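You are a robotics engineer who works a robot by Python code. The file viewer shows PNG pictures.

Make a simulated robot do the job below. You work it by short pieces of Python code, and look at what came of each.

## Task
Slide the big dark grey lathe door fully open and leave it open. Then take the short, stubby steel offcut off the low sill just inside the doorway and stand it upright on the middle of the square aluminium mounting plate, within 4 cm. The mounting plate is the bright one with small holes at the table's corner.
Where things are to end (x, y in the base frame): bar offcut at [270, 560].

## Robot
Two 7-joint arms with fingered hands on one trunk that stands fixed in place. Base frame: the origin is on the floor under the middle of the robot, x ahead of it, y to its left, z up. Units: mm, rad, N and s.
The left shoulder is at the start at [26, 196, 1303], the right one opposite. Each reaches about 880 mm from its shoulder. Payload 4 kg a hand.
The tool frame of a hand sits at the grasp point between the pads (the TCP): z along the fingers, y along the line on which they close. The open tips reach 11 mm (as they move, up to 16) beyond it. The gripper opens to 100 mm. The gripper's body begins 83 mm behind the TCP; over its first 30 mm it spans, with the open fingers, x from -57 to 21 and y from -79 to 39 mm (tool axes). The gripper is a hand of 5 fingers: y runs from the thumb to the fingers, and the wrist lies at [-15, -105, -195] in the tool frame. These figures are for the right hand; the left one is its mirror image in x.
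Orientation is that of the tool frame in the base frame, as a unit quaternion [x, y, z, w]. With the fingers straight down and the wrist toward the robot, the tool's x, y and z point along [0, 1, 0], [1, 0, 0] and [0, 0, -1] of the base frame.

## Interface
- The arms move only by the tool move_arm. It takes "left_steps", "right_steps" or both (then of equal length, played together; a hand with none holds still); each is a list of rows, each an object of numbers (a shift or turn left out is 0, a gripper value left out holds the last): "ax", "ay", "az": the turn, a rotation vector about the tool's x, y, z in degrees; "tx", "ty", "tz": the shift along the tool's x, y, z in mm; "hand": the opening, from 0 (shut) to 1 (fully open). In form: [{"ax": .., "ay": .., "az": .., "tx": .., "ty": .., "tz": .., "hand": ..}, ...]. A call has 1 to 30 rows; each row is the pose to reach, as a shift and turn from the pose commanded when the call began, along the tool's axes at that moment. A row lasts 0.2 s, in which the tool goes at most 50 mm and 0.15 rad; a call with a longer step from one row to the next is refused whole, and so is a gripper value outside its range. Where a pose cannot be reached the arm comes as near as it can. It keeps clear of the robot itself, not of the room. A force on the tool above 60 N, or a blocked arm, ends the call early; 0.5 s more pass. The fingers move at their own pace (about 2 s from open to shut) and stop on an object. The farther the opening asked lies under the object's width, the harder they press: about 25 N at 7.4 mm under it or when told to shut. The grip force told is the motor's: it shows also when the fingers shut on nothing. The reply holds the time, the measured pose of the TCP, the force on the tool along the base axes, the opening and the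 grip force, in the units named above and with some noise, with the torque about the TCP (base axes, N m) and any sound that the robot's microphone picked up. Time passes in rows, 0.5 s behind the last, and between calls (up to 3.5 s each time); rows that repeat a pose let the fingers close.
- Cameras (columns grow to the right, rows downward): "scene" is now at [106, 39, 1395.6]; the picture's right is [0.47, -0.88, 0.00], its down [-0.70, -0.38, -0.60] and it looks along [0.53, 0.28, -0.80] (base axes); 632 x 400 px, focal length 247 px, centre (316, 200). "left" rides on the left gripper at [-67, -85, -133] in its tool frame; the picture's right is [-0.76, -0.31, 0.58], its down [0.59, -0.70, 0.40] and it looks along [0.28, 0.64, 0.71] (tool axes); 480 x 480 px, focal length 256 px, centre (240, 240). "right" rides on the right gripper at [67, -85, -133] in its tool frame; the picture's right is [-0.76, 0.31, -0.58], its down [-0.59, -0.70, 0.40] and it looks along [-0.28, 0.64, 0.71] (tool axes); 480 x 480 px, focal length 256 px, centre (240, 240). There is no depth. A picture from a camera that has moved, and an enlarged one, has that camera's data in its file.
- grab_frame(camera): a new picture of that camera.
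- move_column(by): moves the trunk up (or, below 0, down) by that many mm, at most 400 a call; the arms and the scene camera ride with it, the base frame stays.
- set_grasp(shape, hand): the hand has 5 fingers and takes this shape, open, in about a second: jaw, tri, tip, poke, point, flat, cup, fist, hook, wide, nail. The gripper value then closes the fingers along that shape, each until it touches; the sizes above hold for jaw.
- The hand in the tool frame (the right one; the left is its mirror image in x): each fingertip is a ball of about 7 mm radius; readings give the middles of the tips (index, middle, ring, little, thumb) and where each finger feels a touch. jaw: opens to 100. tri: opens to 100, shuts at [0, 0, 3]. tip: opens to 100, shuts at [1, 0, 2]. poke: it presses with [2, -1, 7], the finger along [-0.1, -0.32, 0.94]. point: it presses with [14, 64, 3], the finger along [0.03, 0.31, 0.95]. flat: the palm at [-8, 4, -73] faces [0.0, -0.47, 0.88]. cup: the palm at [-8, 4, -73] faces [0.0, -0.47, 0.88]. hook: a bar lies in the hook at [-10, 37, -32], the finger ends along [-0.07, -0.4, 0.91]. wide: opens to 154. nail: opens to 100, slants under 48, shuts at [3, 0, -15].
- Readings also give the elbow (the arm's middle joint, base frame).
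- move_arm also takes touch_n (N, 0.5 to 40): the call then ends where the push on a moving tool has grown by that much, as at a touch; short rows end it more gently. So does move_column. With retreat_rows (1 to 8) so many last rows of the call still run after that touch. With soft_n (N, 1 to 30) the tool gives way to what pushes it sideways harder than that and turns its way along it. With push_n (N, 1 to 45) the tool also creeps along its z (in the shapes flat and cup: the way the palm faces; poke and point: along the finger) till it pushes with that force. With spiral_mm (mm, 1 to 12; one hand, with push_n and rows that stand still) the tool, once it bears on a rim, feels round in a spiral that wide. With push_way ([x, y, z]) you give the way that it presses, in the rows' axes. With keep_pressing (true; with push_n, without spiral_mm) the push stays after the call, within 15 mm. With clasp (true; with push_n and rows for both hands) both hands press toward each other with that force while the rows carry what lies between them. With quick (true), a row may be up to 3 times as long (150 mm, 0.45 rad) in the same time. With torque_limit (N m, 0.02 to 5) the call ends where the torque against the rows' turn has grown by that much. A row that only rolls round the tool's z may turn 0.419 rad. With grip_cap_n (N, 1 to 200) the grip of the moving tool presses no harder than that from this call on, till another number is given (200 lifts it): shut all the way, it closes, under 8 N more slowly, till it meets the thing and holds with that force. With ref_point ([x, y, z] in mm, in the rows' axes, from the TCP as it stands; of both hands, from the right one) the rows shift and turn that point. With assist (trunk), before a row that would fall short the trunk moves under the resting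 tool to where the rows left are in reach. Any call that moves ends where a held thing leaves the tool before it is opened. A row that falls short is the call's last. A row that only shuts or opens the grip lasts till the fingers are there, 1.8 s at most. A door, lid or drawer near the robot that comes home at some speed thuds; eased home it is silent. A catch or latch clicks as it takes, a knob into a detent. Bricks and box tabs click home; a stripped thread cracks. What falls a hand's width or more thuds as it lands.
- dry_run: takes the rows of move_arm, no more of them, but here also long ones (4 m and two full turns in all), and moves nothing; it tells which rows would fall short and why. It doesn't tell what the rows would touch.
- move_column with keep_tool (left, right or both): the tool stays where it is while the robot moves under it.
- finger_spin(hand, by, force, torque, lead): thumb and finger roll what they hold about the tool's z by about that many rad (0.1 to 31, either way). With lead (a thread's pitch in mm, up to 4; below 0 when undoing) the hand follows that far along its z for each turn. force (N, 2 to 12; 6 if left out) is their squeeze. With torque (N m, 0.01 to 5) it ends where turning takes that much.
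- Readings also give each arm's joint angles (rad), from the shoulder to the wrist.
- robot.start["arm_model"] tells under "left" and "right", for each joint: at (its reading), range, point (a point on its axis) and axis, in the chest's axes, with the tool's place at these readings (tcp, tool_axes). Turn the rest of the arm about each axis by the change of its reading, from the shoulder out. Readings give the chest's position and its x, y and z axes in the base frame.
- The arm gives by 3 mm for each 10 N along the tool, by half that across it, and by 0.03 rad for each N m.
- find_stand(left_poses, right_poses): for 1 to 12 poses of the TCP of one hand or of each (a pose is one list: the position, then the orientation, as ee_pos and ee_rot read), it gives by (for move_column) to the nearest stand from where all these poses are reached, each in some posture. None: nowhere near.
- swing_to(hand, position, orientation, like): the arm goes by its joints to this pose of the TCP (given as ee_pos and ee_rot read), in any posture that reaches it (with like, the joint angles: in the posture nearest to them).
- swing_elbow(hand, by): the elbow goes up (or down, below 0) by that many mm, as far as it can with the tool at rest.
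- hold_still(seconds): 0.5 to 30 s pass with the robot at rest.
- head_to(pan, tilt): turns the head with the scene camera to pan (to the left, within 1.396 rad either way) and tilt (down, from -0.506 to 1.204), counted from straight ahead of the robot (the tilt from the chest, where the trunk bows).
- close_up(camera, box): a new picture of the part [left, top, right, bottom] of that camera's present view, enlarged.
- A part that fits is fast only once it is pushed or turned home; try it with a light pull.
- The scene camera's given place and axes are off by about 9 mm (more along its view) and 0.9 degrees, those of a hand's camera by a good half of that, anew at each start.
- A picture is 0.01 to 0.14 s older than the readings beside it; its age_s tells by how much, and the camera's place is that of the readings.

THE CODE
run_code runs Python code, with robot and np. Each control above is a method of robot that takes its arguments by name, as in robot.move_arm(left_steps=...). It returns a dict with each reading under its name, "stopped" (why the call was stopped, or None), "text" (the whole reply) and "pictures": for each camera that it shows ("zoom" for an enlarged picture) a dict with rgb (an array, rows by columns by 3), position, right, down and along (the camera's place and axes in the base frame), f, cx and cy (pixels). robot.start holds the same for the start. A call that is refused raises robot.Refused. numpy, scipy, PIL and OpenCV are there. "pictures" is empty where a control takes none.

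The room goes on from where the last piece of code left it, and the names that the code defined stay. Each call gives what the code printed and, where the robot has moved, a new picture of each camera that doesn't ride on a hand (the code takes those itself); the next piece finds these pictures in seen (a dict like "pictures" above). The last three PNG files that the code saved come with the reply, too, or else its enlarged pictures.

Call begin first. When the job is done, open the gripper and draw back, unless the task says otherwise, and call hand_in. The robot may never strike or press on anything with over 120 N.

Request:
begin()

```text
The code runs in /workdir/runs/start0.
clock: 0.0
left_ee_pos: [413.2, 470.3, 1370.3]
left_ee_rot: [0.707, 0.707, -0.001, 0.001]
left_ft_force: [-0.5, -0.2, -1.1]
left_ft_torque: [-0.02, -0.02, 0.0]
left_gripper_width: 99.9
left_finger_force: 0.1
left_shape: jaw
left_fingertips: [[-6.2, 54.6, -0.5], [11.2, 56.6, 4.9], [27.7, 58.4, -0.7], [42.9, 53.5, -20.9], [0.1, -58.0, 2.9]]
left_joint angles: [0.267, 1.878, 0.264, 1.705, 1.834, -1.388, 0.211]
left_elbow: [28.6, 519.4, 1416.4]
right_ee_pos: [452.4, 5.5, 1397.9]
right_ee_rot: [0.708, 0.707, -0.001, 0.0]
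right_ft_force: [-0.8, -0.2, 0.4]
right_ft_torque: [-0.02, 0.0, 0.01]
right_gripper_width: 100.1
right_finger_force: 0.1
right_shape: jaw
right_fingertips: [[6.3, 54.9, -0.1], [-10.8, 56.9, 3.5], [-28.4, 57.0, -0.2], [-43.8, 53.4, -21.4], [0.0, -58.1, 2.5]]
right_joint angles: [2.087, 0.389, -1.267, 1.747, -1.667, 1.836, -1.817]
right_elbow: [312.5, -299.6, 1461.7]
trunk travel left (down, up): [-500.0, 247.0]
chest position: [5.7, 0.7, 1302.8]
chest axes: [[0.9998, 0.0001, -0.0212], [-0.0001, 1.0, -0.0001], [0.0212, 0.0002, 0.9998]]
head pan, tilt: [0.494, 0.925]
at 0 s; pictures: scene
```

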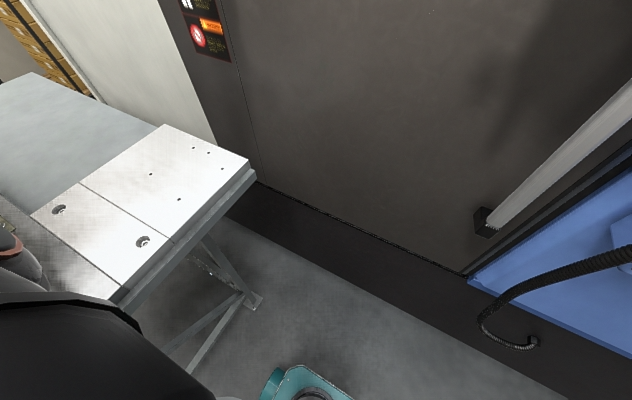

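```python
from PIL import Image
import json
print(robot.start.keys())
print(robot.start['arm_model'])
def sv(p,name,scale=1):
    im=Image.fromarray(np.asarray(p['rgb']).astype('uint8'))
    if scale!=1: im=im.resize((int(im.width*scale),int(im.height*scale)),Image.LANCZOS)
    im.save(name)
def meta(p): return {k:v for k,v in p.items() if k!='rgb'}
P={}
P['s0']=robot.start['pictures']['scene']
print(meta(P['s0']))
for c in ['left','right']:
    r=robot.grab_frame(camera=c); P[c+'0']=r['pictures'][c]; sv(P[c+'0'],c+'.png',1.5); print(meta(P[c+'0']))
sv(P['s0'],'s0.png',2)
```

```text
dict_keys(['stopped', 'text', 'clock', 'left_ee_pos', 'left_ee_rot', 'left_ft_force', 'left_ft_torque', 'left_gripper_width', 'left_finger_force', 'left_shape', 'left_fingertips', 'left_joint angles', 'left_elbow', 'right_ee_pos', 'right_ee_rot', 'right_ft_force', 'right_ft_torque', 'right_gripper_width', 'right_finger_force', 'right_shape', 'right_fingertips', 'right_joint angles', 'right_elbow', 'trunk travel left (down, up)', 'chest position', 'chest axes', 'head pan, tilt', 'pictures', 'arm_model'])
{'left': {'at': [0.26756, 1.8778, 0.26372, 1.70519, 1.83452, -1.38754, 0.21066], 'range': [[-1.15192, 2.96706], [-0.40143, 2.56563], [-2.56563, 2.56563], [0.03491, 2.51327], [-2.86234, 2.86234], [-2.00713, 2.00713], [-3.00197, 3.00197]], 'point': [[19.5, 125.0, 0.3], [19.5, 196.0, 0.3], [11.3, 294.1, 30.3], [18.4, 520.7, 115.4], [107.5, 528.3, 172.0], [294.6, 483.9, 269.3], [328.6, 483.9, 226.0]], 'axis': [[0.0, -1.0, -0.0001], [0.9643, 0.0, 0.2647], [0.08, -0.9532, -0.2915], [0.4949, 0.2918, -0.8185], [-0.8682, 0.2059, -0.4515], [-0.1645, -0.9778, -0.1296], [-0.6186, -0.0001, 0.7857]], 'slides': [False, False, False, False, False, False, False], 'tcp': [403.9, 469.0, 76.6], 'tool_axes': [[0.0002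, 1.0, 0.0003], [0.9998, -0.0002, 0.0212], [0.0212, 0.0003, -0.9998]]}, 'right': {'at': [2.08794, 0.38903, -1.26693, 1.74725, -1.66696, 1.83661, -1.81654], 'range': [[-1.15192, 2.96706], [-0.40143, 2.56563], [-2.56563, 2.56563], [0.03491, 2.51327], [-2.86234, 2.86234], [-2.00713, 2.00713], [-3.00197, 3.00197]], 'point': [[19.5, -125.4, 0.3], [19.5, -196.4, 0.3], [102.3, -235.5, 47.4], [300.6, -299.8, 170.7], [327.9, -211.5, 222.4], [332.8, -10.0, 298.2], [366.8, -10.0, 255.0]], 'axis': [[0.0, -1.0, -0.0001], [0.4947, 0.0001, -0.8691], [0.8041, -0.3794, 0.4576], [-0.5706, -0.2769, 0.7731], [0.0228, 0.9357, 0.352], [-0.7623, 0.2441, -0.5994], [0.6181, 0.0, -0.7861]], 'slides': [False, False, False, False, False, False, False], 'tcp': [442.0, 5.1, 105.5], 'tool_axes': [[0.0006, 1.0, 0.0005], [0.9998, -0.0006, 0.0205], [0.0205, 0.0004, -0.9998]]}}
{'position': array([ 106. ,   39. , 1395.6]), 'right': array([ 0.4739, -0.8806,  0.    ]), 'down': array([-0.7037, -0.3787, -0.6011]), 'along': array([ 0.5293,  0.2849, -0.7992]), 'f': 247.1, 'cx': 316.0, 'cy': 200.0, 'age_s': 0.025}
{'position': array([ 328.2,  402.7, 1504.4]), 'right': array([-0.306 , -0.7578, -0.5762]), 'down': array([-0.7042,  0.5875, -0.3987]), 'along': array([ 0.6407,  0.2837, -0.7134]), 'f': 256.3, 'cx': 240.0, 'cy': 240.0, 'age_s': 0.023}
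{'position': array([ 365.7,   73.6, 1532.4]), 'right': array([ 0.3072, -0.7575,  0.576 ]), 'down': array([-0.7041, -0.5882, -0.398 ]), 'along': array([ 0.6403, -0.2833, -0.714 ]), 'f': 256.3, 'cx': 240.0, 'cy': 240.0, 'age_s': 0.036}
at 0 s; pictures: left.png, right.png, s0.png
```

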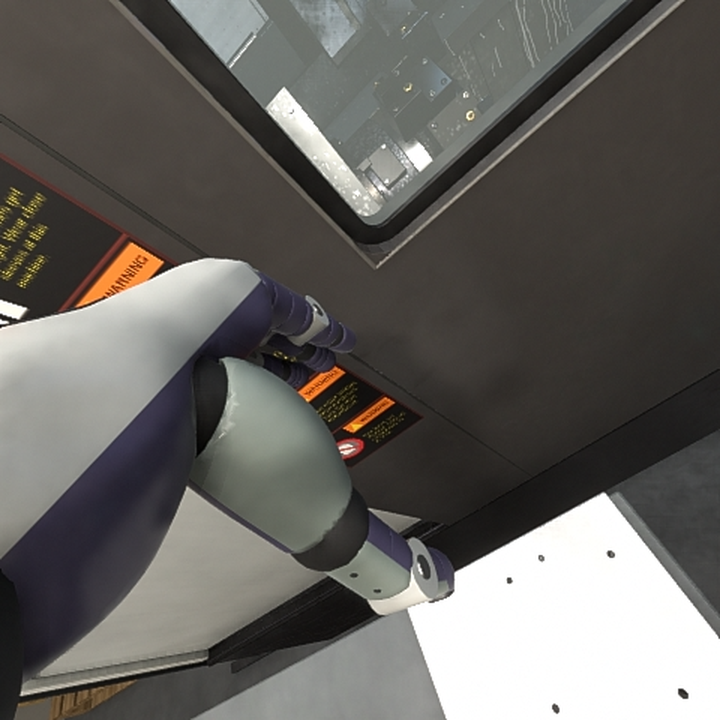

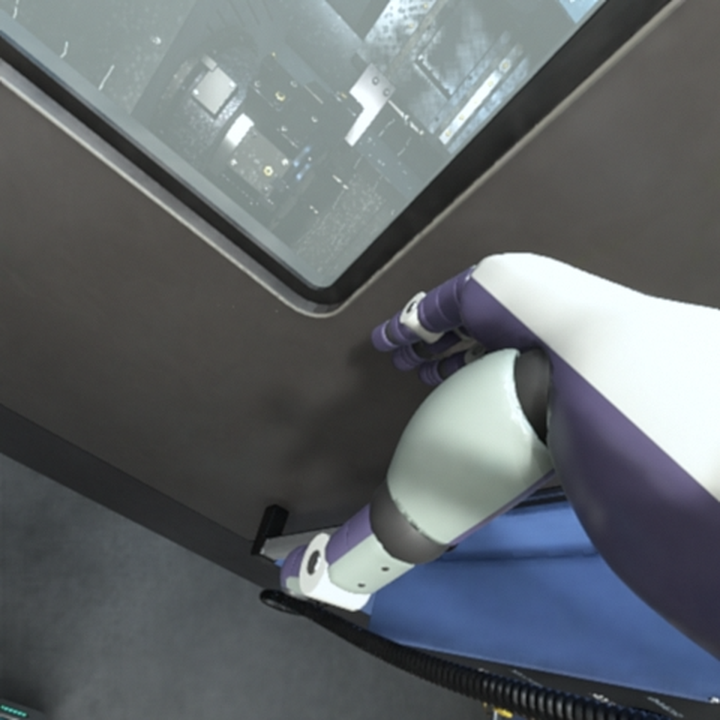

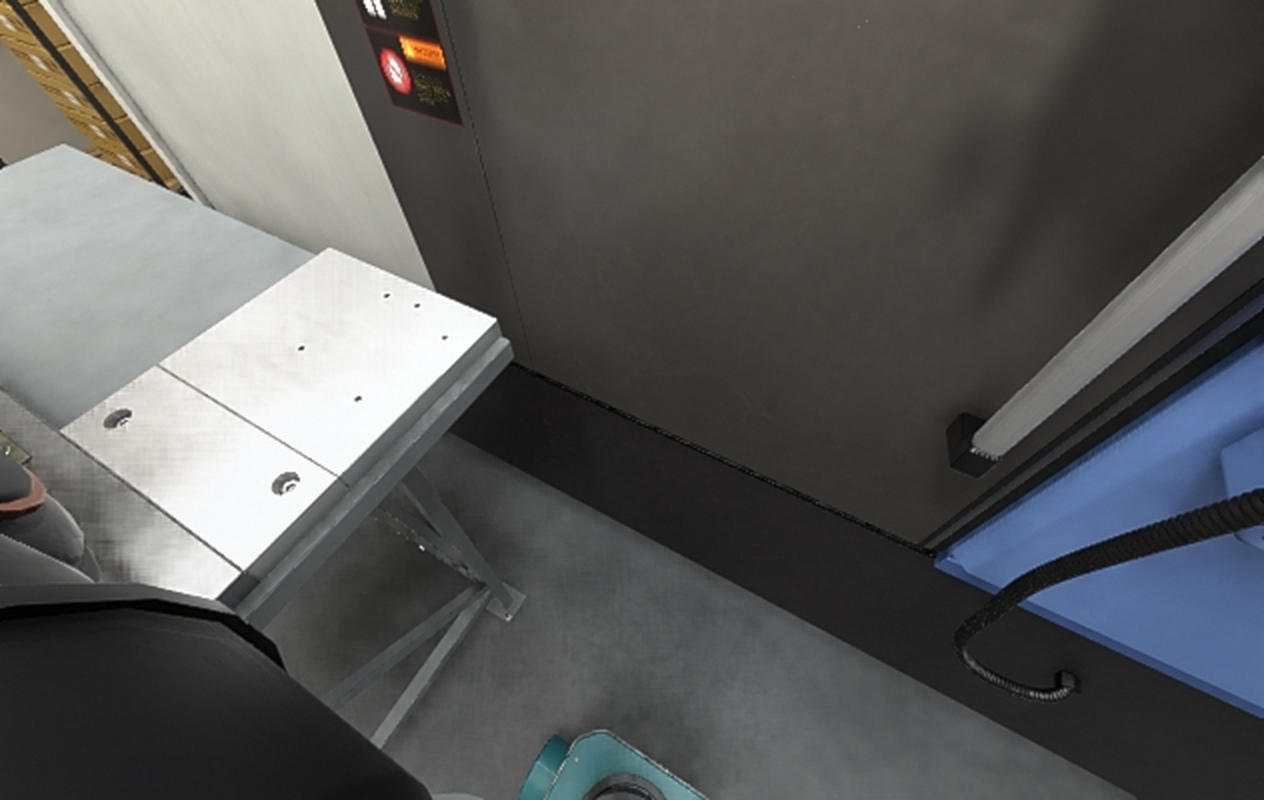

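```python
def head(pan,tilt,name,scale=2):
    r=robot.head_to(pan=pan,tilt=tilt)
    p=robot.grab_frame(camera='scene')['pictures']['scene']
    P[name]=p; sv(p,name+'.png',scale); print(name,meta(p)); return p
head(-0.35,0.55,'s1'); head(-0.35,0.0,'s2'); head(0.6,0.2,'s3')
```

```text
s1 {'position': array([ 128.5,  -34.4, 1430.3]), 'right': array([-3.442e-01, -9.389e-01,  2.000e-04]), 'down': array([-0.4909,  0.1797, -0.8525]), 'along': array([ 0.8003, -0.2935, -0.5228]), 'f': 247.1, 'cx': 316.0, 'cy': 200.0, 'age_s': 0.048}
s2 {'position': array([ 130.4,  -35.1, 1487.8]), 'right': array([-3.442e-01, -9.389e-01,  3.000e-04]), 'down': array([ 2.e-04, -3.e-04, -1.e+00]), 'along': array([ 9.389e-01, -3.442e-01,  3.000e-04]), 'f': 247.1, 'cx': 316.0, 'cy': 200.0, 'age_s': 0.016}
s3 {'position': array([ 121.1,   60. , 1466.6]), 'right': array([ 5.655e-01, -8.248e-01, -1.000e-04]), 'down': array([-0.1657, -0.1135, -0.9796]), 'along': array([ 0.808 ,  0.554 , -0.2009]), 'f': 247.1, 'cx': 316.0, 'cy': 200.0, 'age_s': 0.043}
at 5 s; pictures: scene, s1.png, s2.png, s3.png
```

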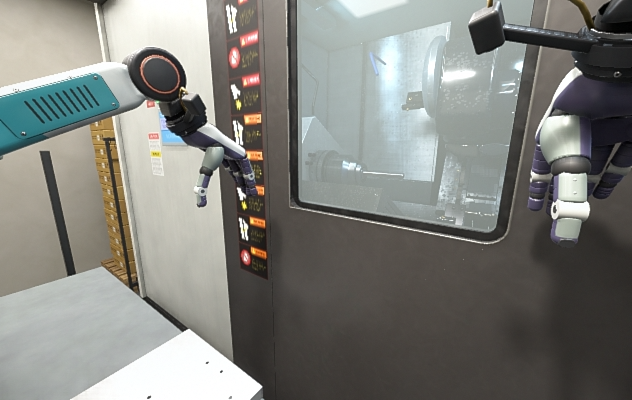

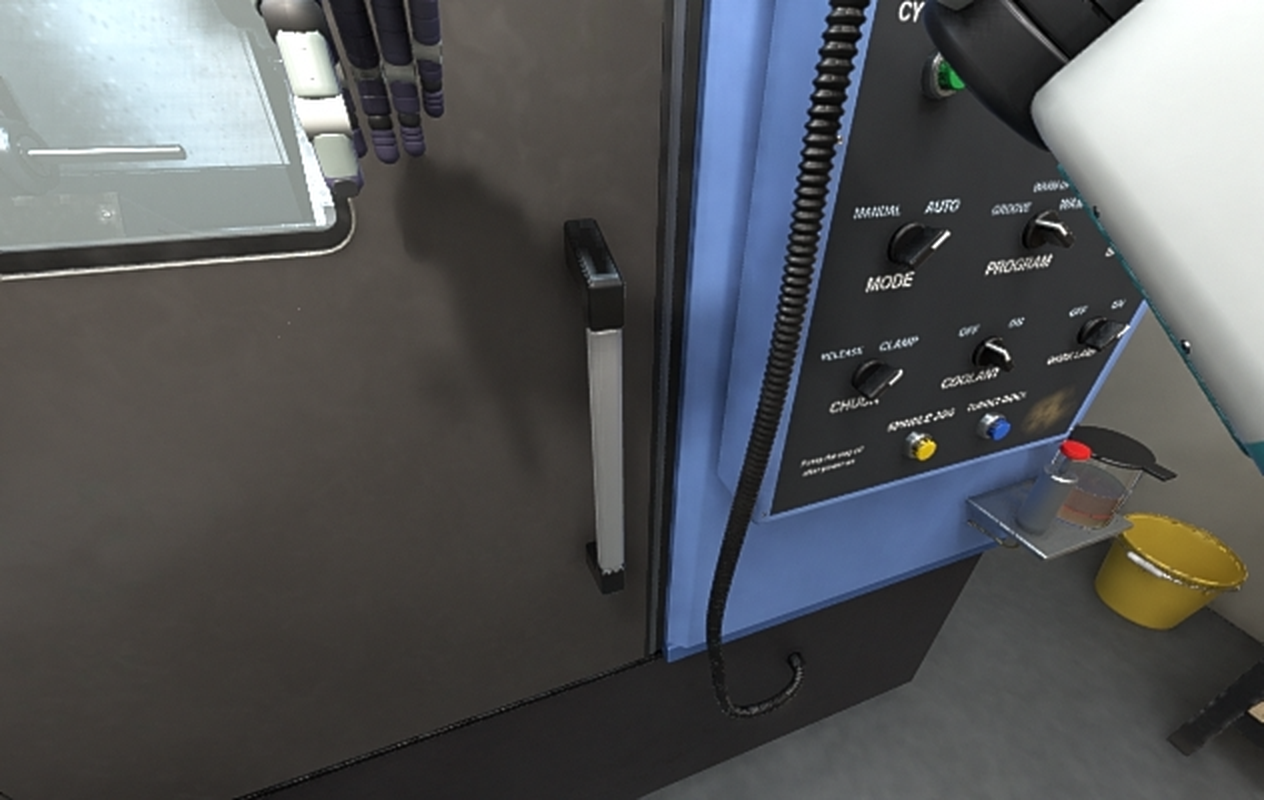

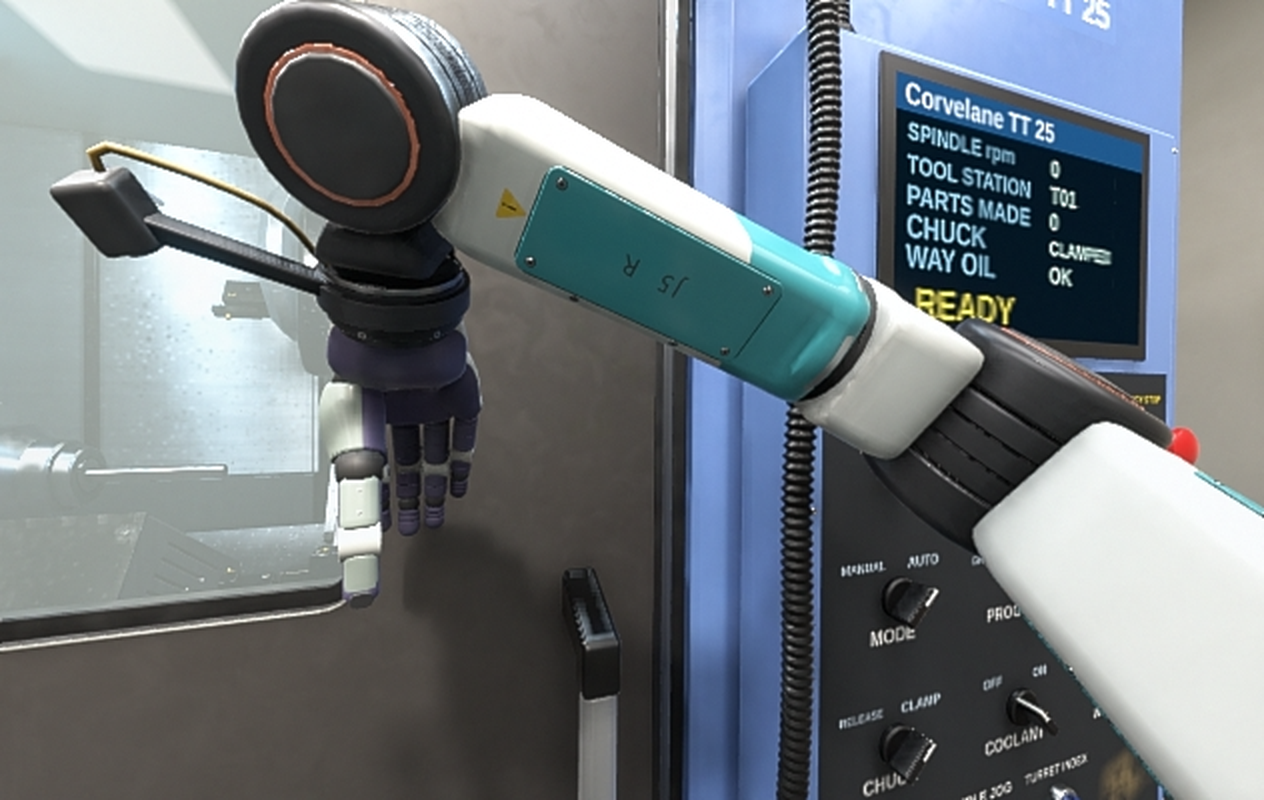

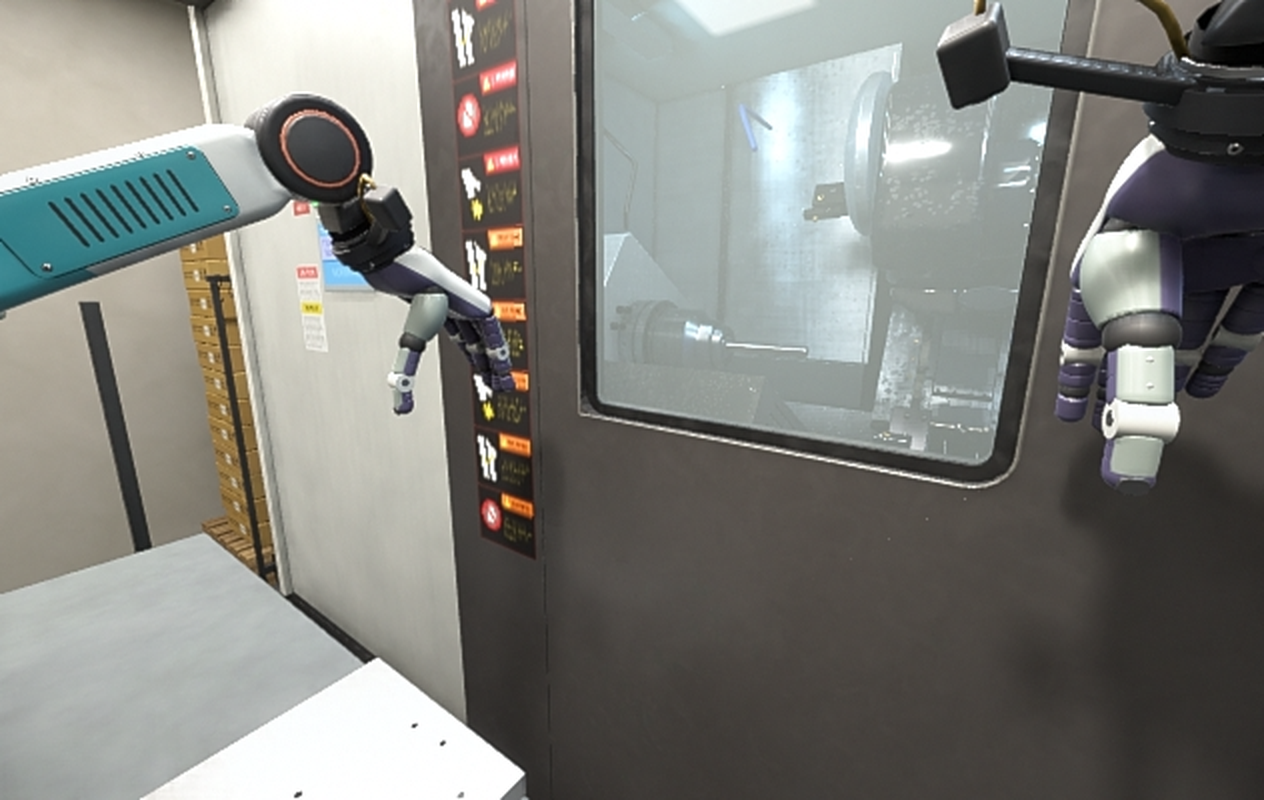

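```python
from scipy.spatial.transform import Rotation as Rot
np.set_printoptions(precision=1,suppress=True,linewidth=150)
def ray(p,u,v,s=1):
    u=u/s; v=v/s
    d=np.array(p['along'])+np.array(p['right'])*(u-p['cx'])/p['f']+np.array(p['down'])*(v-p['cy'])/p['f']
    return np.array(p['position'],float), d/np.linalg.norm(d)
def tri(*rs):
    A=np.zeros((3,3)); b=np.zeros(3)
    for o,d in rs:
        M=np.eye(3)-np.outer(d,d); A+=M; b+=M@o
    x=np.linalg.solve(A,b)
    return x,[round(float(np.linalg.norm(np.cross(x-o,d))),1) for o,d in rs]
def plane(r,ax,val):
    o,d=r; return o+d*(val-o[ax])/d[ax]
def proj(p,X,s=1):
    d=np.array(X,float)-p['position']; z=d@p['along']
    return np.array([p['cx']+p['f']*(d@p['right'])/z,p['cy']+p['f']*(d@p['down'])/z])*s
print('bar bottom',tri(ray(P['s0'],988,452,2),ray(P['s1'],611,572,2),ray(P['right0'],264,548,1.5)))
print('bar top',tri(ray(P['s1'],604,330,2),ray(P['s2'],598,697,2)))
print('win LL',tri(ray(P['s3'],580,414,2),ray(P['left0'],377,268,1.5)))
print('win LR',tri(ray(P['s3'],1003,480,2),ray(P['right0'],322,317,1.5),ray(P['s1'],347,243,2),ray(P['s2'],343,602,2)))
print('label corner',tri(ray(P['s3'],537,559,2),ray(P['left0'],423,418,1.5),ray(P['s0'],463,125,2)))
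print('plate corner',tri(ray(P['s3'],525,772,2),ray(P['left0'],606,493,1.5),ray(P['s0'],497,319,2)))
print('plate hole',tri(ray(P['s3'],414,725,2),ray(P['left0'],510,580,1.5),ray(P['s0'],387,296,2)))
print('plate hole',tri(ray(P['s3'],298,794,2),ray(P['left0'],556,708,1.5),ray(P['s0'],301,348,2)))
```

```text
bar bottom (array([ 479.3, -135.8,  986.6]), [9.0, 2.8, 10.8])
bar top (array([ 466.9, -134.2, 1277.6]), [1.3, 1.3])
win LL (array([ 548.4,  430.6, 1331.5]), [4.5, 4.5])
win LR (array([ 546. ,   35.1, 1339.8]), [4.6, 1.9, 0.8, 4.4])
label corner (array([ 547.3,  508.7, 1123. ]), [2.6, 6.6, 4.4])
plate corner (array([419.3, 402.3, 966.7]), [2.1, 2.8, 4.0])
plate hole (array([384.2, 550.2, 970.9]), [3.1, 2.1, 4.4])
plate hole (array([269.5, 569.6, 972.4]), [3.2, 0.6, 3.5])
at 5 s; pictures: none, as the robot has not moved
```

```python
print('door bottom',plane(ray(P['s0'],930,550,2),0,547),plane(ray(P['s0'],530,370,2),0,547))
print('bracket top',plane(ray(P['s1'],566,222,2),0,547),plane(ray(P['s1'],597,220,2),0,547))
head(-1.1,0.6,'s4',1.5); head(1.2,0.6,'s5',1.5)
robot.head_to(pan=-0.3,tilt=0.6)
z=robot.close_up(camera='scene',box=[240,70,400,300])['pictures']; print(z.keys())
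P['z1']=z['zoom']; sv(P['z1'],'z1.png'); print(meta(P['z1']),P['z1']['rgb'].shape)
```

```text
door bottom [ 547.  -225.7  675.9] [547.  494.4 686.3]
bracket top [ 547.  -129.6 1342. ] [ 547.  -156.4 1341.8]
s4 {'position': array([  78.7,  -87.9, 1425.2]), 'right': array([-0.9, -0.5,  0. ]), 'down': array([-0.3,  0.5, -0.8]), 'along': array([ 0.4, -0.7, -0.6]), 'f': 247.1, 'cx': 316.0, 'cy': 200.0, 'age_s': 0.035}
s5 {'position': array([  69.7,   92.4, 1425.1]), 'right': array([ 0.9, -0.4, -0. ]), 'down': array([-0.2, -0.5, -0.8]), 'along': array([ 0.3,  0.8, -0.6]), 'f': 247.1, 'cx': 316.0, 'cy': 200.0, 'age_s': 0.027}
dict_keys(['zoom'])
{'position': array([ 128.4,  -29. , 1425.1]), 'right': array([-0.3, -1. ,  0. ]), 'down': array([-0.5,  0.2, -0.8]), 'along': array([ 0.8, -0.2, -0.6]), 'f': 429.7, 'cx': 309.0, 'cy': 226.1, 'age_s': 0.023} (400, 632, 3)
at 11 s; pictures: scene, s4.png, s5.png, z1.png
```

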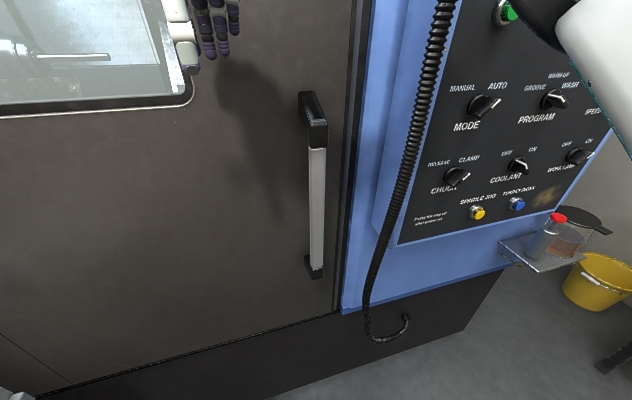

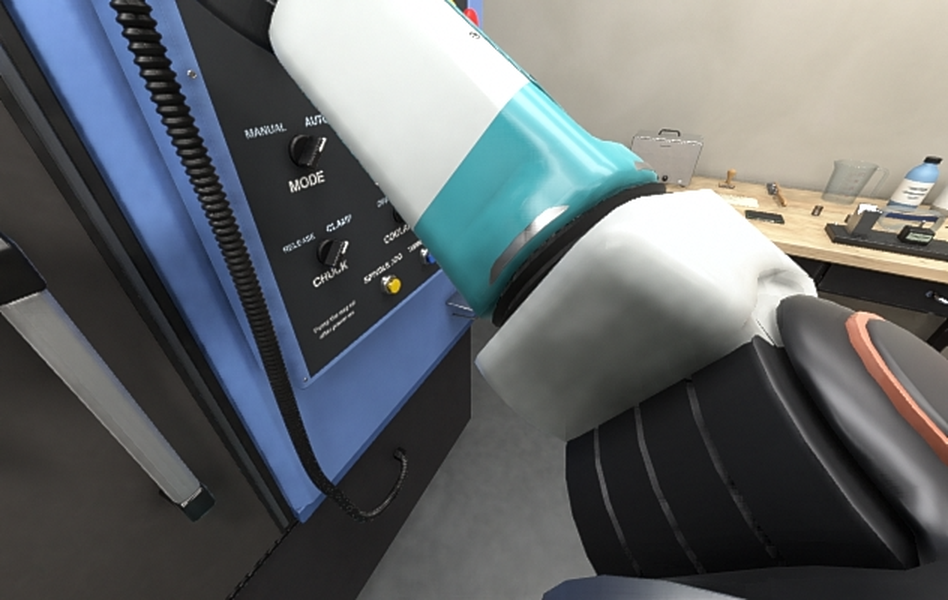

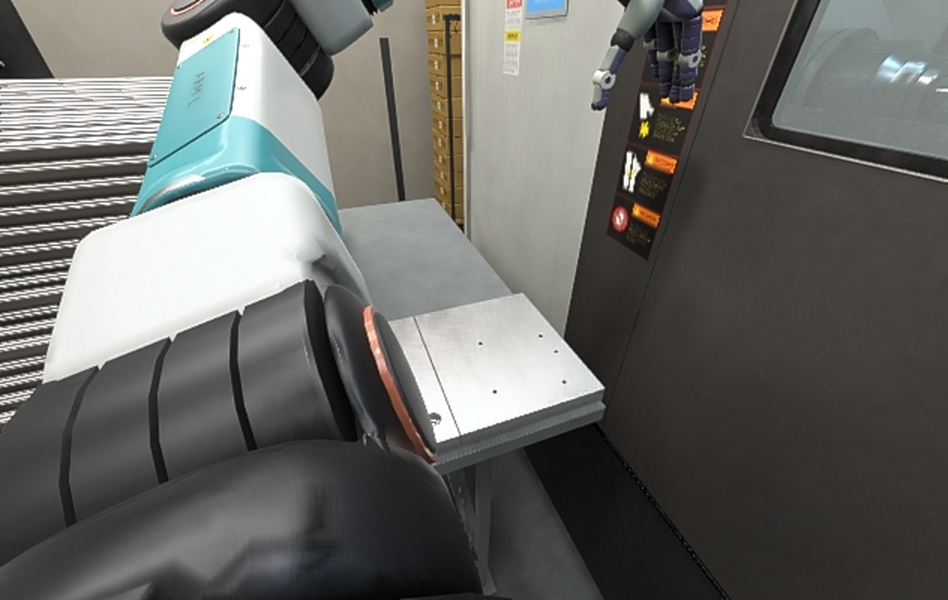

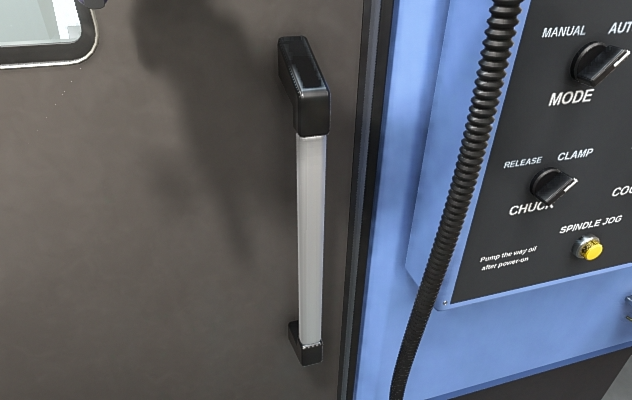

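```python
np.set_printoptions(precision=2,suppress=True,linewidth=150)
from scipy.optimize import least_squares
AM=robot.start['arm_model']
S={}
def upd(r):
    for k,v in r.items():
        if k not in('pictures',): S[k]=v
    return r
upd(robot.hold_still(seconds=0.5)); print(S['text'])
def chest():
    return np.array(S['chest position'],float), np.array(S['chest axes'],float).T
def fk(h,q,ch=None):
    m=AM[h]; c,C=ch if ch is not None else chest()
    R=np.eye(3); t=np.zeros(3); pts=[]
    for i in range(7):
        p=np.array(m['point'][i]); a=np.array(m['axis'][i]); a=a/np.linalg.norm(a)
        pts.append(c+C@(R@p+t))
        Ri=Rot.from_rotvec(a*(q[i]-m['at'][i])).as_matrix()
        t=t+R@(p-Ri@p); R=R@Ri
    T=c+C@(R@np.array(m['tcp'])+t)
    return T, C@R@np.array(m['tool_axes']).T, np.array(pts)
def pose(h): return np.array(S[h+'_ee_pos'],float), Rot.from_quat(S[h+'_ee_rot']).as_matrix()
for h in('left','right'):
    T,R,pts=fk(h,S[h+'_joint angles']); print(T,pose(h)[0]); print(R); print(pts)
def ik(h,T,R,q0,ch=None,w=0.0,elbow=None):
    lo,hi=np.array(AM[h]['range']).T
    q0=np.clip(np.array(q0,float),lo+1e-3,hi-1e-3)
    def f(q):
        t,r,pts=fk(h,q,ch)
        e=[t-T,300*Rot.from_matrix(r@R.T).as_rotvec(),(w+0.05)*(q-q0)]
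        if elbow is not None: e.append(0.01*(pts[3]-elbow))
        return np.concatenate(e)
    s=least_squares(f,q0,bounds=(lo,hi),max_nfev=60)
    t,r,pts=fk(h,s.x,ch)
    return s.x, np.linalg.norm(t-T)+300*np.linalg.norm(Rot.from_matrix(r@R.T).as_rotvec()), pts
def frame(z,y):
    z=np.array(z,float); z/=np.linalg.norm(z); y=np.array(y,float); y-=z*(y@z); y/=np.linalg.norm(y)
    return np.array([np.cross(y,z),y,z]).T
def Rz(d): return Rot.from_euler('z',d,degrees=True).as_matrix()
def Ry(d): return Rot.from_euler('y',d,degrees=True).as_matrix()
def Rx(d): return Rot.from_euler('x',d,degrees=True).as_matrix()
def margin(h,q):
    lo,hi=np.array(AM[h]['range']).T; return np.minimum(q-lo,hi-q).min()
RL=frame([1,0,0],[0,1,0])
for yaw in(0,-20,-40):
  for y in(-140,100,300,500):
    q,e,pts=ik('left',np.array([475,y,1180.]),Rz(yaw)@RL,[0.3,0.3,-0.5,1.6,0,0,0],elbow=np.array([100,350,1050]))
    print(yaw,y,q,round(e,1),pts[3],round(margin('left',q),2))
```

```text
clock: 11.7
left_ee_pos: [413.1, 470.3, 1370.3]
left_ee_rot: [0.707, 0.707, -0.001, 0.001]
left_ft_force: [-0.2, -0.7, 0.5]
left_mean force: [-0.07, 0.22, -0.36]
left_ft_torque: [-0.02, 0.02, 0.01]
left_gripper_width: 99.9
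left_finger_force: 0.0
left_shape: jaw
left_fingertips: [[-6.2, 54.6, -0.5], [11.2, 56.6, 4.9], [27.7, 58.4, -0.7], [42.9, 53.5, -20.9], [0.1, -58.0, 2.9]]
left_joint angles: [0.267, 1.878, 0.264, 1.705, 1.834, -1.388, 0.211]
left_elbow: [28.6, 519.4, 1416.4]
right_ee_pos: [452.4, 5.5, 1397.9]
right_ee_rot: [0.708, 0.707, -0.001, 0.0]
right_ft_force: [-0.1, 0.4, -0.2]
right_mean force: [-0.01, 0.43, 0.36]
right_ft_torque: [0.02, 0.0, -0.02]
right_gripper_width: 100.1
right_finger_force: 0.0
right_shape: jaw
right_fingertips: [[6.3, 54.9, -0.1], [-10.8, 56.9, 3.5], [-28.4, 57.0, -0.2], [-43.8, 53.4, -21.4], [0.0, -58.1, 2.5]]
right_joint angles: [2.087, 0.389, -1.267, 1.747, -1.667, 1.836, -1.817]
right_elbow: [312.2, -298.3, 1466.8]
trunk travel left (down, up): [-500.0, 247.0]
chest position: [5.7, 0.7, 1302.8]
chest axes: [[0.9998, 0.0001, -0.0212], [-0.0001, 1.0, -0.0001], [0.0212, 0.0001, 0.9998]]
head pan, tilt: [-0.3, 0.602]
[ 411.08  469.9  1370.71] [ 413.1  470.3 1370.3]
[[-0.  1. -0.]
 [ 1.  0.  0.]
 [ 0. -0. -1.]]
[[  25.19  125.7  1302.67]
 [  25.18  196.7  1302.67]
 [  17.62  294.8  1332.85]
 [  26.54  521.39 1417.8 ]
 [ 116.83  529.01 1472.48]
 [ 305.99  484.65 1565.75]
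 [ 339.04  484.69 1521.72]]
[ 450.02    5.95 1398.54] [ 452.4    5.5 1397.9]
[[ 0.  1. -0.]
 [ 1.  0.  0.]
 [ 0. -0. -1.]]
[[  25.22 -124.7  1302.7 ]
 [  25.22 -195.7  1302.71]
 [ 109.05 -234.78 1347.97]
 [ 310.05 -299.04 1466.86]
 [ 338.5  -210.74 1517.93]
 [ 345.1    -9.24 1593.6 ]
 [ 378.14   -9.21 1549.66]]
0 -140 [ 0.65 -0.36 -1.2   1.48  1.87  2.01 -0.47] 0.0 [ 216.84   47.92 1058.09] 0.0
0 100 [ 0.5   0.26 -1.01  2.2   2.    1.91 -0.62] 0.0 [ 196.48  260.34 1010.62] 0.1
0 300 [ 0.08  0.61 -0.35  2.42 -0.79 -1.47  2.58] 0.0 [  71.44  384.51 1017.58] 0.09
0 500 [-0.07  0.38  0.49  2.21 -0.2  -0.81  2.09] 0.0 [ 22.46 336.04 987.61] 0.3
-20 -140 [ 0.59 -0.17 -1.21  1.81  2.02  1.74 -0.54] 0.0 [ 212.78  111.27 1026.63] 0.23
-20 100 [ 0.37  0.46 -0.89  2.4   2.26  1.56 -0.58] 0.0 [ 153.56  326.73 1010.61] 0.12
-20 300 [-0.17  0.56  0.05  2.46 -0.38 -0.93  2.39] 0.0 [   0.33  379.88 1011.96] 0.05
-20 500 [ 0.01  0.3   0.76  2.1   0.72 -0.76  1.25] 0.0 [ 44.75 317.18 980.51] 0.41
-40 -140 [ 0.55  0.03 -1.16  2.04 -0.88 -1.43  2.55] 0.0 [ 209.75  179.67 1012.27] 0.43
-40 100 [ 0.18  0.6  -0.6   2.47 -0.53 -1.08  2.5 ] 0.0 [  97.65  377.09 1018.25] 0.04
-40 300 [-0.18  0.41  0.38  2.36  0.58 -0.66  1.57] 0.0 [ -9.31 342.31 992.36] 0.15
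-40 500 [ 0.15  0.36  0.9   1.87  1.27 -1.06  0.78] 0.0 [ 84.29 339.48 994.76] 0.64
at 12 s; pictures: scene
```

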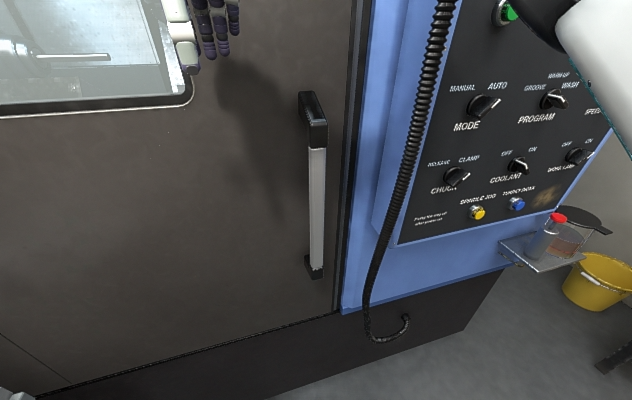

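```python
def rows_to(h,T,R=None,hand=None,step=40,rstep=0.12,start=None,base=None):
    T0,R0=base if base is not None else pose(h)
    Ts,Rs=start if start is not None else (T0,R0)
    if R is None: R=Rs
    T=np.array(T,float); rv=Rot.from_matrix(Rs.T@R).as_rotvec()
    n=int(max(1,np.ceil(np.linalg.norm(T-Ts)/step),np.ceil(np.linalg.norm(rv)/rstep)))
    rows=[]
    for i in range(1,n+1):
        Ti=Ts+(T-Ts)*i/n; Ri=Rs@Rot.from_rotvec(rv*i/n).as_matrix()
        t=R0.T@(Ti-T0); a=np.degrees(Rot.from_matrix(R0.T@Ri).as_rotvec())
        row=dict(tx=float(t[0]),ty=float(t[1]),tz=float(t[2]),ax=float(a[0]),ay=float(a[1]),az=float(a[2]))
        if hand is not None: row['hand']=hand
        rows.append(row)
    return rows
def st(h):
    print(h,'pos',S[h+'_ee_pos'],'F',S[h+'_ft_force'],'Tq',S[h+'_ft_torque'],'w',S[h+'_gripper_width'],S[h+'_finger_force'],'elb',S[h+'_elbow'],'q',S[h+'_joint angles'],'stop',S['stopped'])
def move(h,T,R=None,hand=None,step=40,rstep=0.12,**kw):
    rows=rows_to(h,T,R,hand,step,rstep)
    r=upd(robot.move_arm(**{h+'_steps':rows},**kw)); st(h)
    ex=[l for l in r['text'].split('\n') if not l.startswith(('left_','right_','clock','trunk travel','chest','head'))]
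    if ex: print(ex)
    return r
def dry(h,T,R=None,**kw):
    r=robot.dry_run(**{h+'_steps':rows_to(h,T,R,**kw)}); print(r['text'])
def handpts(h,T,R):
    s=1 if h=='right' else -1
    L=[[x*s,y,z] for x in(-58,24) for y in(-68,67) for z in(11,-60)]+[[90*s,-85,-133],[-58*s,-79,-113],[-58*s,39,-113]]
    return T+np.array(L,float)@R.T
def sim(h,q0,q1,n=10):
    for i in range(n+1):
        q=np.array(q0)+(np.array(q1)-np.array(q0))*i/n
        T,R,pts=fk(h,q); hp=handpts(h,T,R)
        print(i,'tcp',T.round(),'elb',pts[3].round(),'wr',pts[5].round(),'hand maxx',hp[:,0].max().round(),'minz',hp[:,2].min().round())
dry('right',[330,-120,1398]); dry('left',[330,470,1370])
for q in ([-0.3,0.3,0,1.3,0,0,0],[-0.3,0.35,-0.3,1.4,-1.5,0.5,-1.5],[-0.1,0.3,-0.2,0.9,-1.5,0,-1.5]):
    T,R,pts=fk('right',q); print(q,T,pts[3],pts[5]); print(R)
```

```text
every row is in reach
right fingertips at the last pose, as now bent (base frame): [[384.0, -114.0, 1399.0], [386.0, -131.0, 1395.0], [386.0, -148.0, 1399.0], [382.0, -163.0, 1420.0], [271.0, -120.0, 1396.0]]
every row is in reach
left fingertips at the last pose, as now bent (base frame): [[384.0, 463.0, 1371.0], [386.0, 480.0, 1367.0], [387.0, 497.0, 1371.0], [382.0, 512.0, 1392.0], [271.0, 469.0, 1368.0]]
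[-0.3, 0.3, 0, 1.3, 0, 0, 0] [ 361.29 -343.17  634.64] [ -49.35 -297.18  981.93] [ 198.25 -330.81  784.83]
[[-0.09  0.94  0.34]
 [ 0.96  0.18 -0.23]
 [-0.28  0.3  -0.91]]
[-0.3, 0.35, -0.3, 1.4, -1.5, 0.5, -1.5] [ 339.95 -112.2   691.11] [ -49.89 -305.    984.63] [ 193.78 -248.43  787.89]
[[ 0.66 -0.08  0.74]
 [-0.73  0.16  0.67]
 [-0.18 -0.98  0.05]]
[-0.1, 0.3, -0.2, 0.9, -1.5, 0, -1.5] [ 386.88 -328.33  587.34] [  15.04 -291.4   971.8 ] [ 211.04 -313.05  722.01]
[[ 0.13 -0.16  0.98]
 [-0.98 -0.19  0.1 ]
 [ 0.17 -0.97 -0.18]]
at 12 s; pictures: scene
```

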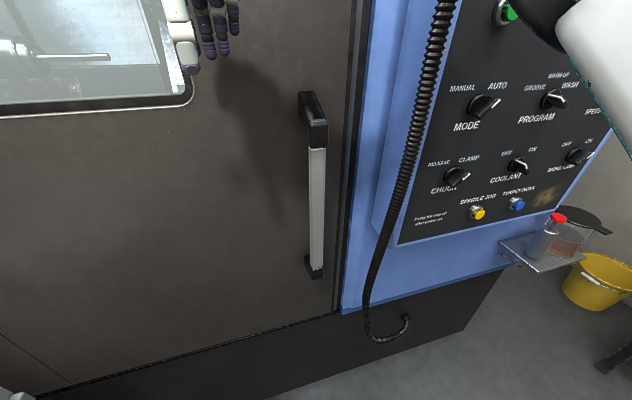

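```python
def simpath(h,wps,n=4,q=None,ch=None,elbow=None):
    q=np.array(S[h+'_joint angles']) if q is None else np.array(q)
    T0,R0,_=fk(h,q,ch)
    for T,R in wps:
        T=np.array(T,float); R=R0 if R is None else R
        rv=Rot.from_matrix(R0.T@R).as_rotvec()
        for i in range(1,n+1):
            Ti=T0+(T-T0)*i/n; Ri=R0@Rot.from_rotvec(rv*i/n).as_matrix()
            q,e,pts=ik(h,Ti,Ri,q,ch,elbow=elbow)
            print(Ti.round(),q,'err',round(e,1),'elb',pts[3].round(),'wr',pts[5].round(),'m',round(margin(h,q),2))
        T0,R0=T,R
    return q
RD=frame([0,0,-1],[1,0,0])
q=simpath('right',[([370,-30,1398],RD),([330,-250,1300],Rz(-10)@RD),([260,-400,1000],Rz(-10)@RD)])
```

```text
[ 430.   -3. 1398.] [ 2.1   0.42 -1.25  1.82 -1.63  1.86 -1.77] err 0.0 elb [ 305. -310. 1468.] wr [ 325.  -18. 1593.] m 0.15
[ 410.  -12. 1398.] [ 2.11  0.45 -1.23  1.89 -1.6   1.88 -1.73] err 0.0 elb [ 300. -320. 1470.] wr [ 305.  -27. 1593.] m 0.13
[ 390.  -21. 1398.] [ 2.12  0.48 -1.2   1.95 -1.55  1.9  -1.69] err 0.0 elb [ 294. -330. 1472.] wr [ 285.  -36. 1593.] m 0.11
[ 370.  -30. 1398.] [ 2.13  0.51 -1.18  2.01 -1.51  1.92 -1.65] err 0.0 elb [ 288. -339. 1474.] wr [ 265.  -45. 1593.] m 0.09
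[ 360.  -85. 1374.] [ 2.09  0.68 -1.16  2.16 -1.49  1.92 -1.64] err 0.0 elb [ 269. -390. 1450.] wr [ 254.  -95. 1568.] m 0.09
[ 350. -140. 1349.] [ 2.05  0.87 -1.14  2.29 -1.48  1.92 -1.66] err 0.0 elb [ 238. -440. 1422.] wr [ 244. -146. 1544.] m 0.09
[ 340. -195. 1324.] [ 2.    1.07 -1.13  2.39 -1.49  1.89 -1.74] err 0.0 elb [ 193. -484. 1390.] wr [ 234. -196. 1519.] m 0.12
[ 330. -250. 1300.] [ 1.96  1.3  -1.13  2.45 -1.52  1.83 -1.86] err 0.0 elb [ 132. -519. 1357.] wr [ 224. -247. 1495.] m 0.06
[ 312. -288. 1225.] [ 1.81  1.55 -1.21  2.51 -1.64  1.64 -2.04] err 33.6 elb [  58. -538. 1321.] wr [ 230. -295. 1434.] m 0.0
[ 295. -325. 1150.] [ 1.44  1.82 -1.21  2.51 -1.79  1.27 -2.23] err 59.1 elb [ -30. -535. 1322.] wr [ 228. -353. 1359.] m 0.0
[ 278. -362. 1075.] [ 0.63  2.11 -1.04  2.51 -2.21  0.6  -1.99] err 47.7 elb [ -49. -504. 1438.] wr [ 197. -392. 1270.] m 0.0
[ 260. -400. 1000.] [ 0.66  2.05 -1.41  2.51 -2.86  0.58 -1.6 ] err 1.5 elb [ -48. -515. 1410.] wr [ 154. -398. 1195.] m 0.0
at 12 s; pictures: none, as the robot has not moved
```

```python
print('mode knob',tri(ray(P['s1'],918,245,2),ray(P['s2'],910,600,2),ray(P['s4'],308,150,1.5)))
print('panel corner',tri(ray(P['s1'],767,516,2),ray(P['s4'],305,380,1.5)))
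print('hose foot',tri(ray(P['s1'],797,660,2),ray(P['s4'],400,453,1.5),ray(P['s0'],1068,682,2)))
move('right',[370,-30,1398],RD,step=30)
move('right',[300,-300,1410],RD,step=30)
move('left',[340,470,1370],RD,step=30)
upd(robot.move_column(by=170)); print(S['text'])
head(-0.1,0.75,'s6')
```

```text
mode knob (array([ 409.97, -365.36, 1336.12]), [1.4, 2.1, 1.5])
panel corner (array([ 422.41, -286.98, 1071.52]), [0.5, 0.5])
hose foot (array([ 590.3 , -589.  ,  382.18]), [1.5, 1.3, 0.2])
right pos [368.4, -30.4, 1399.8] F [0.6, 0.0, -0.3] Tq [0.02, 0.03, -0.01] w 100.1 0.2 elb [254.3, -353.9, 1507.8] q [2.302, 0.557, -1.367, 2.016, -1.415, 1.761, -1.662] stop None
["right joints allow a turn about the tool's z of: [1.745, -1.222]"]
right pos [300.9, -299.4, 1408.3] F [-0.5, -0.7, -0.7] Tq [-0.02, 0.03, 0.01] w 100.1 0.0 elb [100.2, -521.5, 1382.8] q [2.332, 1.333, -1.21, 2.155, -1.288, 1.929, -2.264] stop None
["right joints allow a turn about the tool's z of: [0.698, -0.698]"]
left pos [341.0, 468.3, 1370.9] F [0.1, -0.6, -1.1] Tq [0.02, 0.0, 0.01] w 99.9 0.1 elb [69.3, 537.7, 1299.3] q [0.702, 1.436, 0.319, 1.88, 1.546, -1.944, 0.286] stop None
["left joints allow a turn about the tool's z of: [0.873, -2.618]"]
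clock: 19.2
left_ee_pos: [340.1, 467.9, 1539.8]
left_ee_rot: [0.707, 0.707, 0.0, -0.001]
left_ft_force: [-0.2, -0.5, -1.0]
left_ft_torque: [0.01, -0.03, -0.01]
left_gripper_width: 99.9
left_finger_force: 0.0
left_shape: jaw
left_fingertips: [[-6.2, 54.6, -0.5], [11.2, 56.6, 4.9], [27.7, 58.4, -0.7], [43.0, 54.0, -20.7], [0.1, -58.0, 2.9]]
left_joint angles: [0.679, 1.456, 0.291, 1.873, 1.555, -1.915, 0.284]
left_elbow: [60.0, 535.6, 1468.8]
right_ee_pos: [301.4, -299.9, 1576.3]
right_ee_rot: [0.707, 0.707, 0.001, 0.0]
right_ft_force: [0.3, -0.4, 0.3]
right_ft_torque: [0.01, -0.02, -0.01]
right_gripper_width: 100.1
right_finger_force: 0.1
right_shape: jaw
right_fingertips: [[6.3, 54.9, -0.1], [-10.8, 56.9, 3.5], [-28.4, 57.0, -0.2], [-43.8, 53.4, -21.4], [0.0, -58.1, 2.5]]
right_joint angles: [1.944, 1.288, -0.822, 2.168, -1.347, 2.012, -2.239]
right_elbow: [123.5, -517.6, 1540.3]
trunk travel left (down, up): [-675.0, 72.0]
chest position: [2.3, 0.6, 1478.1]
chest axes: [[1.0, 0.0001, -0.0016], [-0.0001, 1.0, 0.0], [0.0016, 0.0, 1.0]]
head pan, tilt: [-0.3, 0.602]
s6 {'position': array([ 118.5,   -9. , 1586.3]), 'right': array([-0.1, -1. ,  0. ]), 'down': array([-0.68,  0.07, -0.73]), 'along': array([ 0.73, -0.07, -0.68]), 'f': 247.1, 'cx': 316.0, 'cy': 200.0, 'age_s': 0.026}
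at 20 s; pictures: scene, s6.png
```

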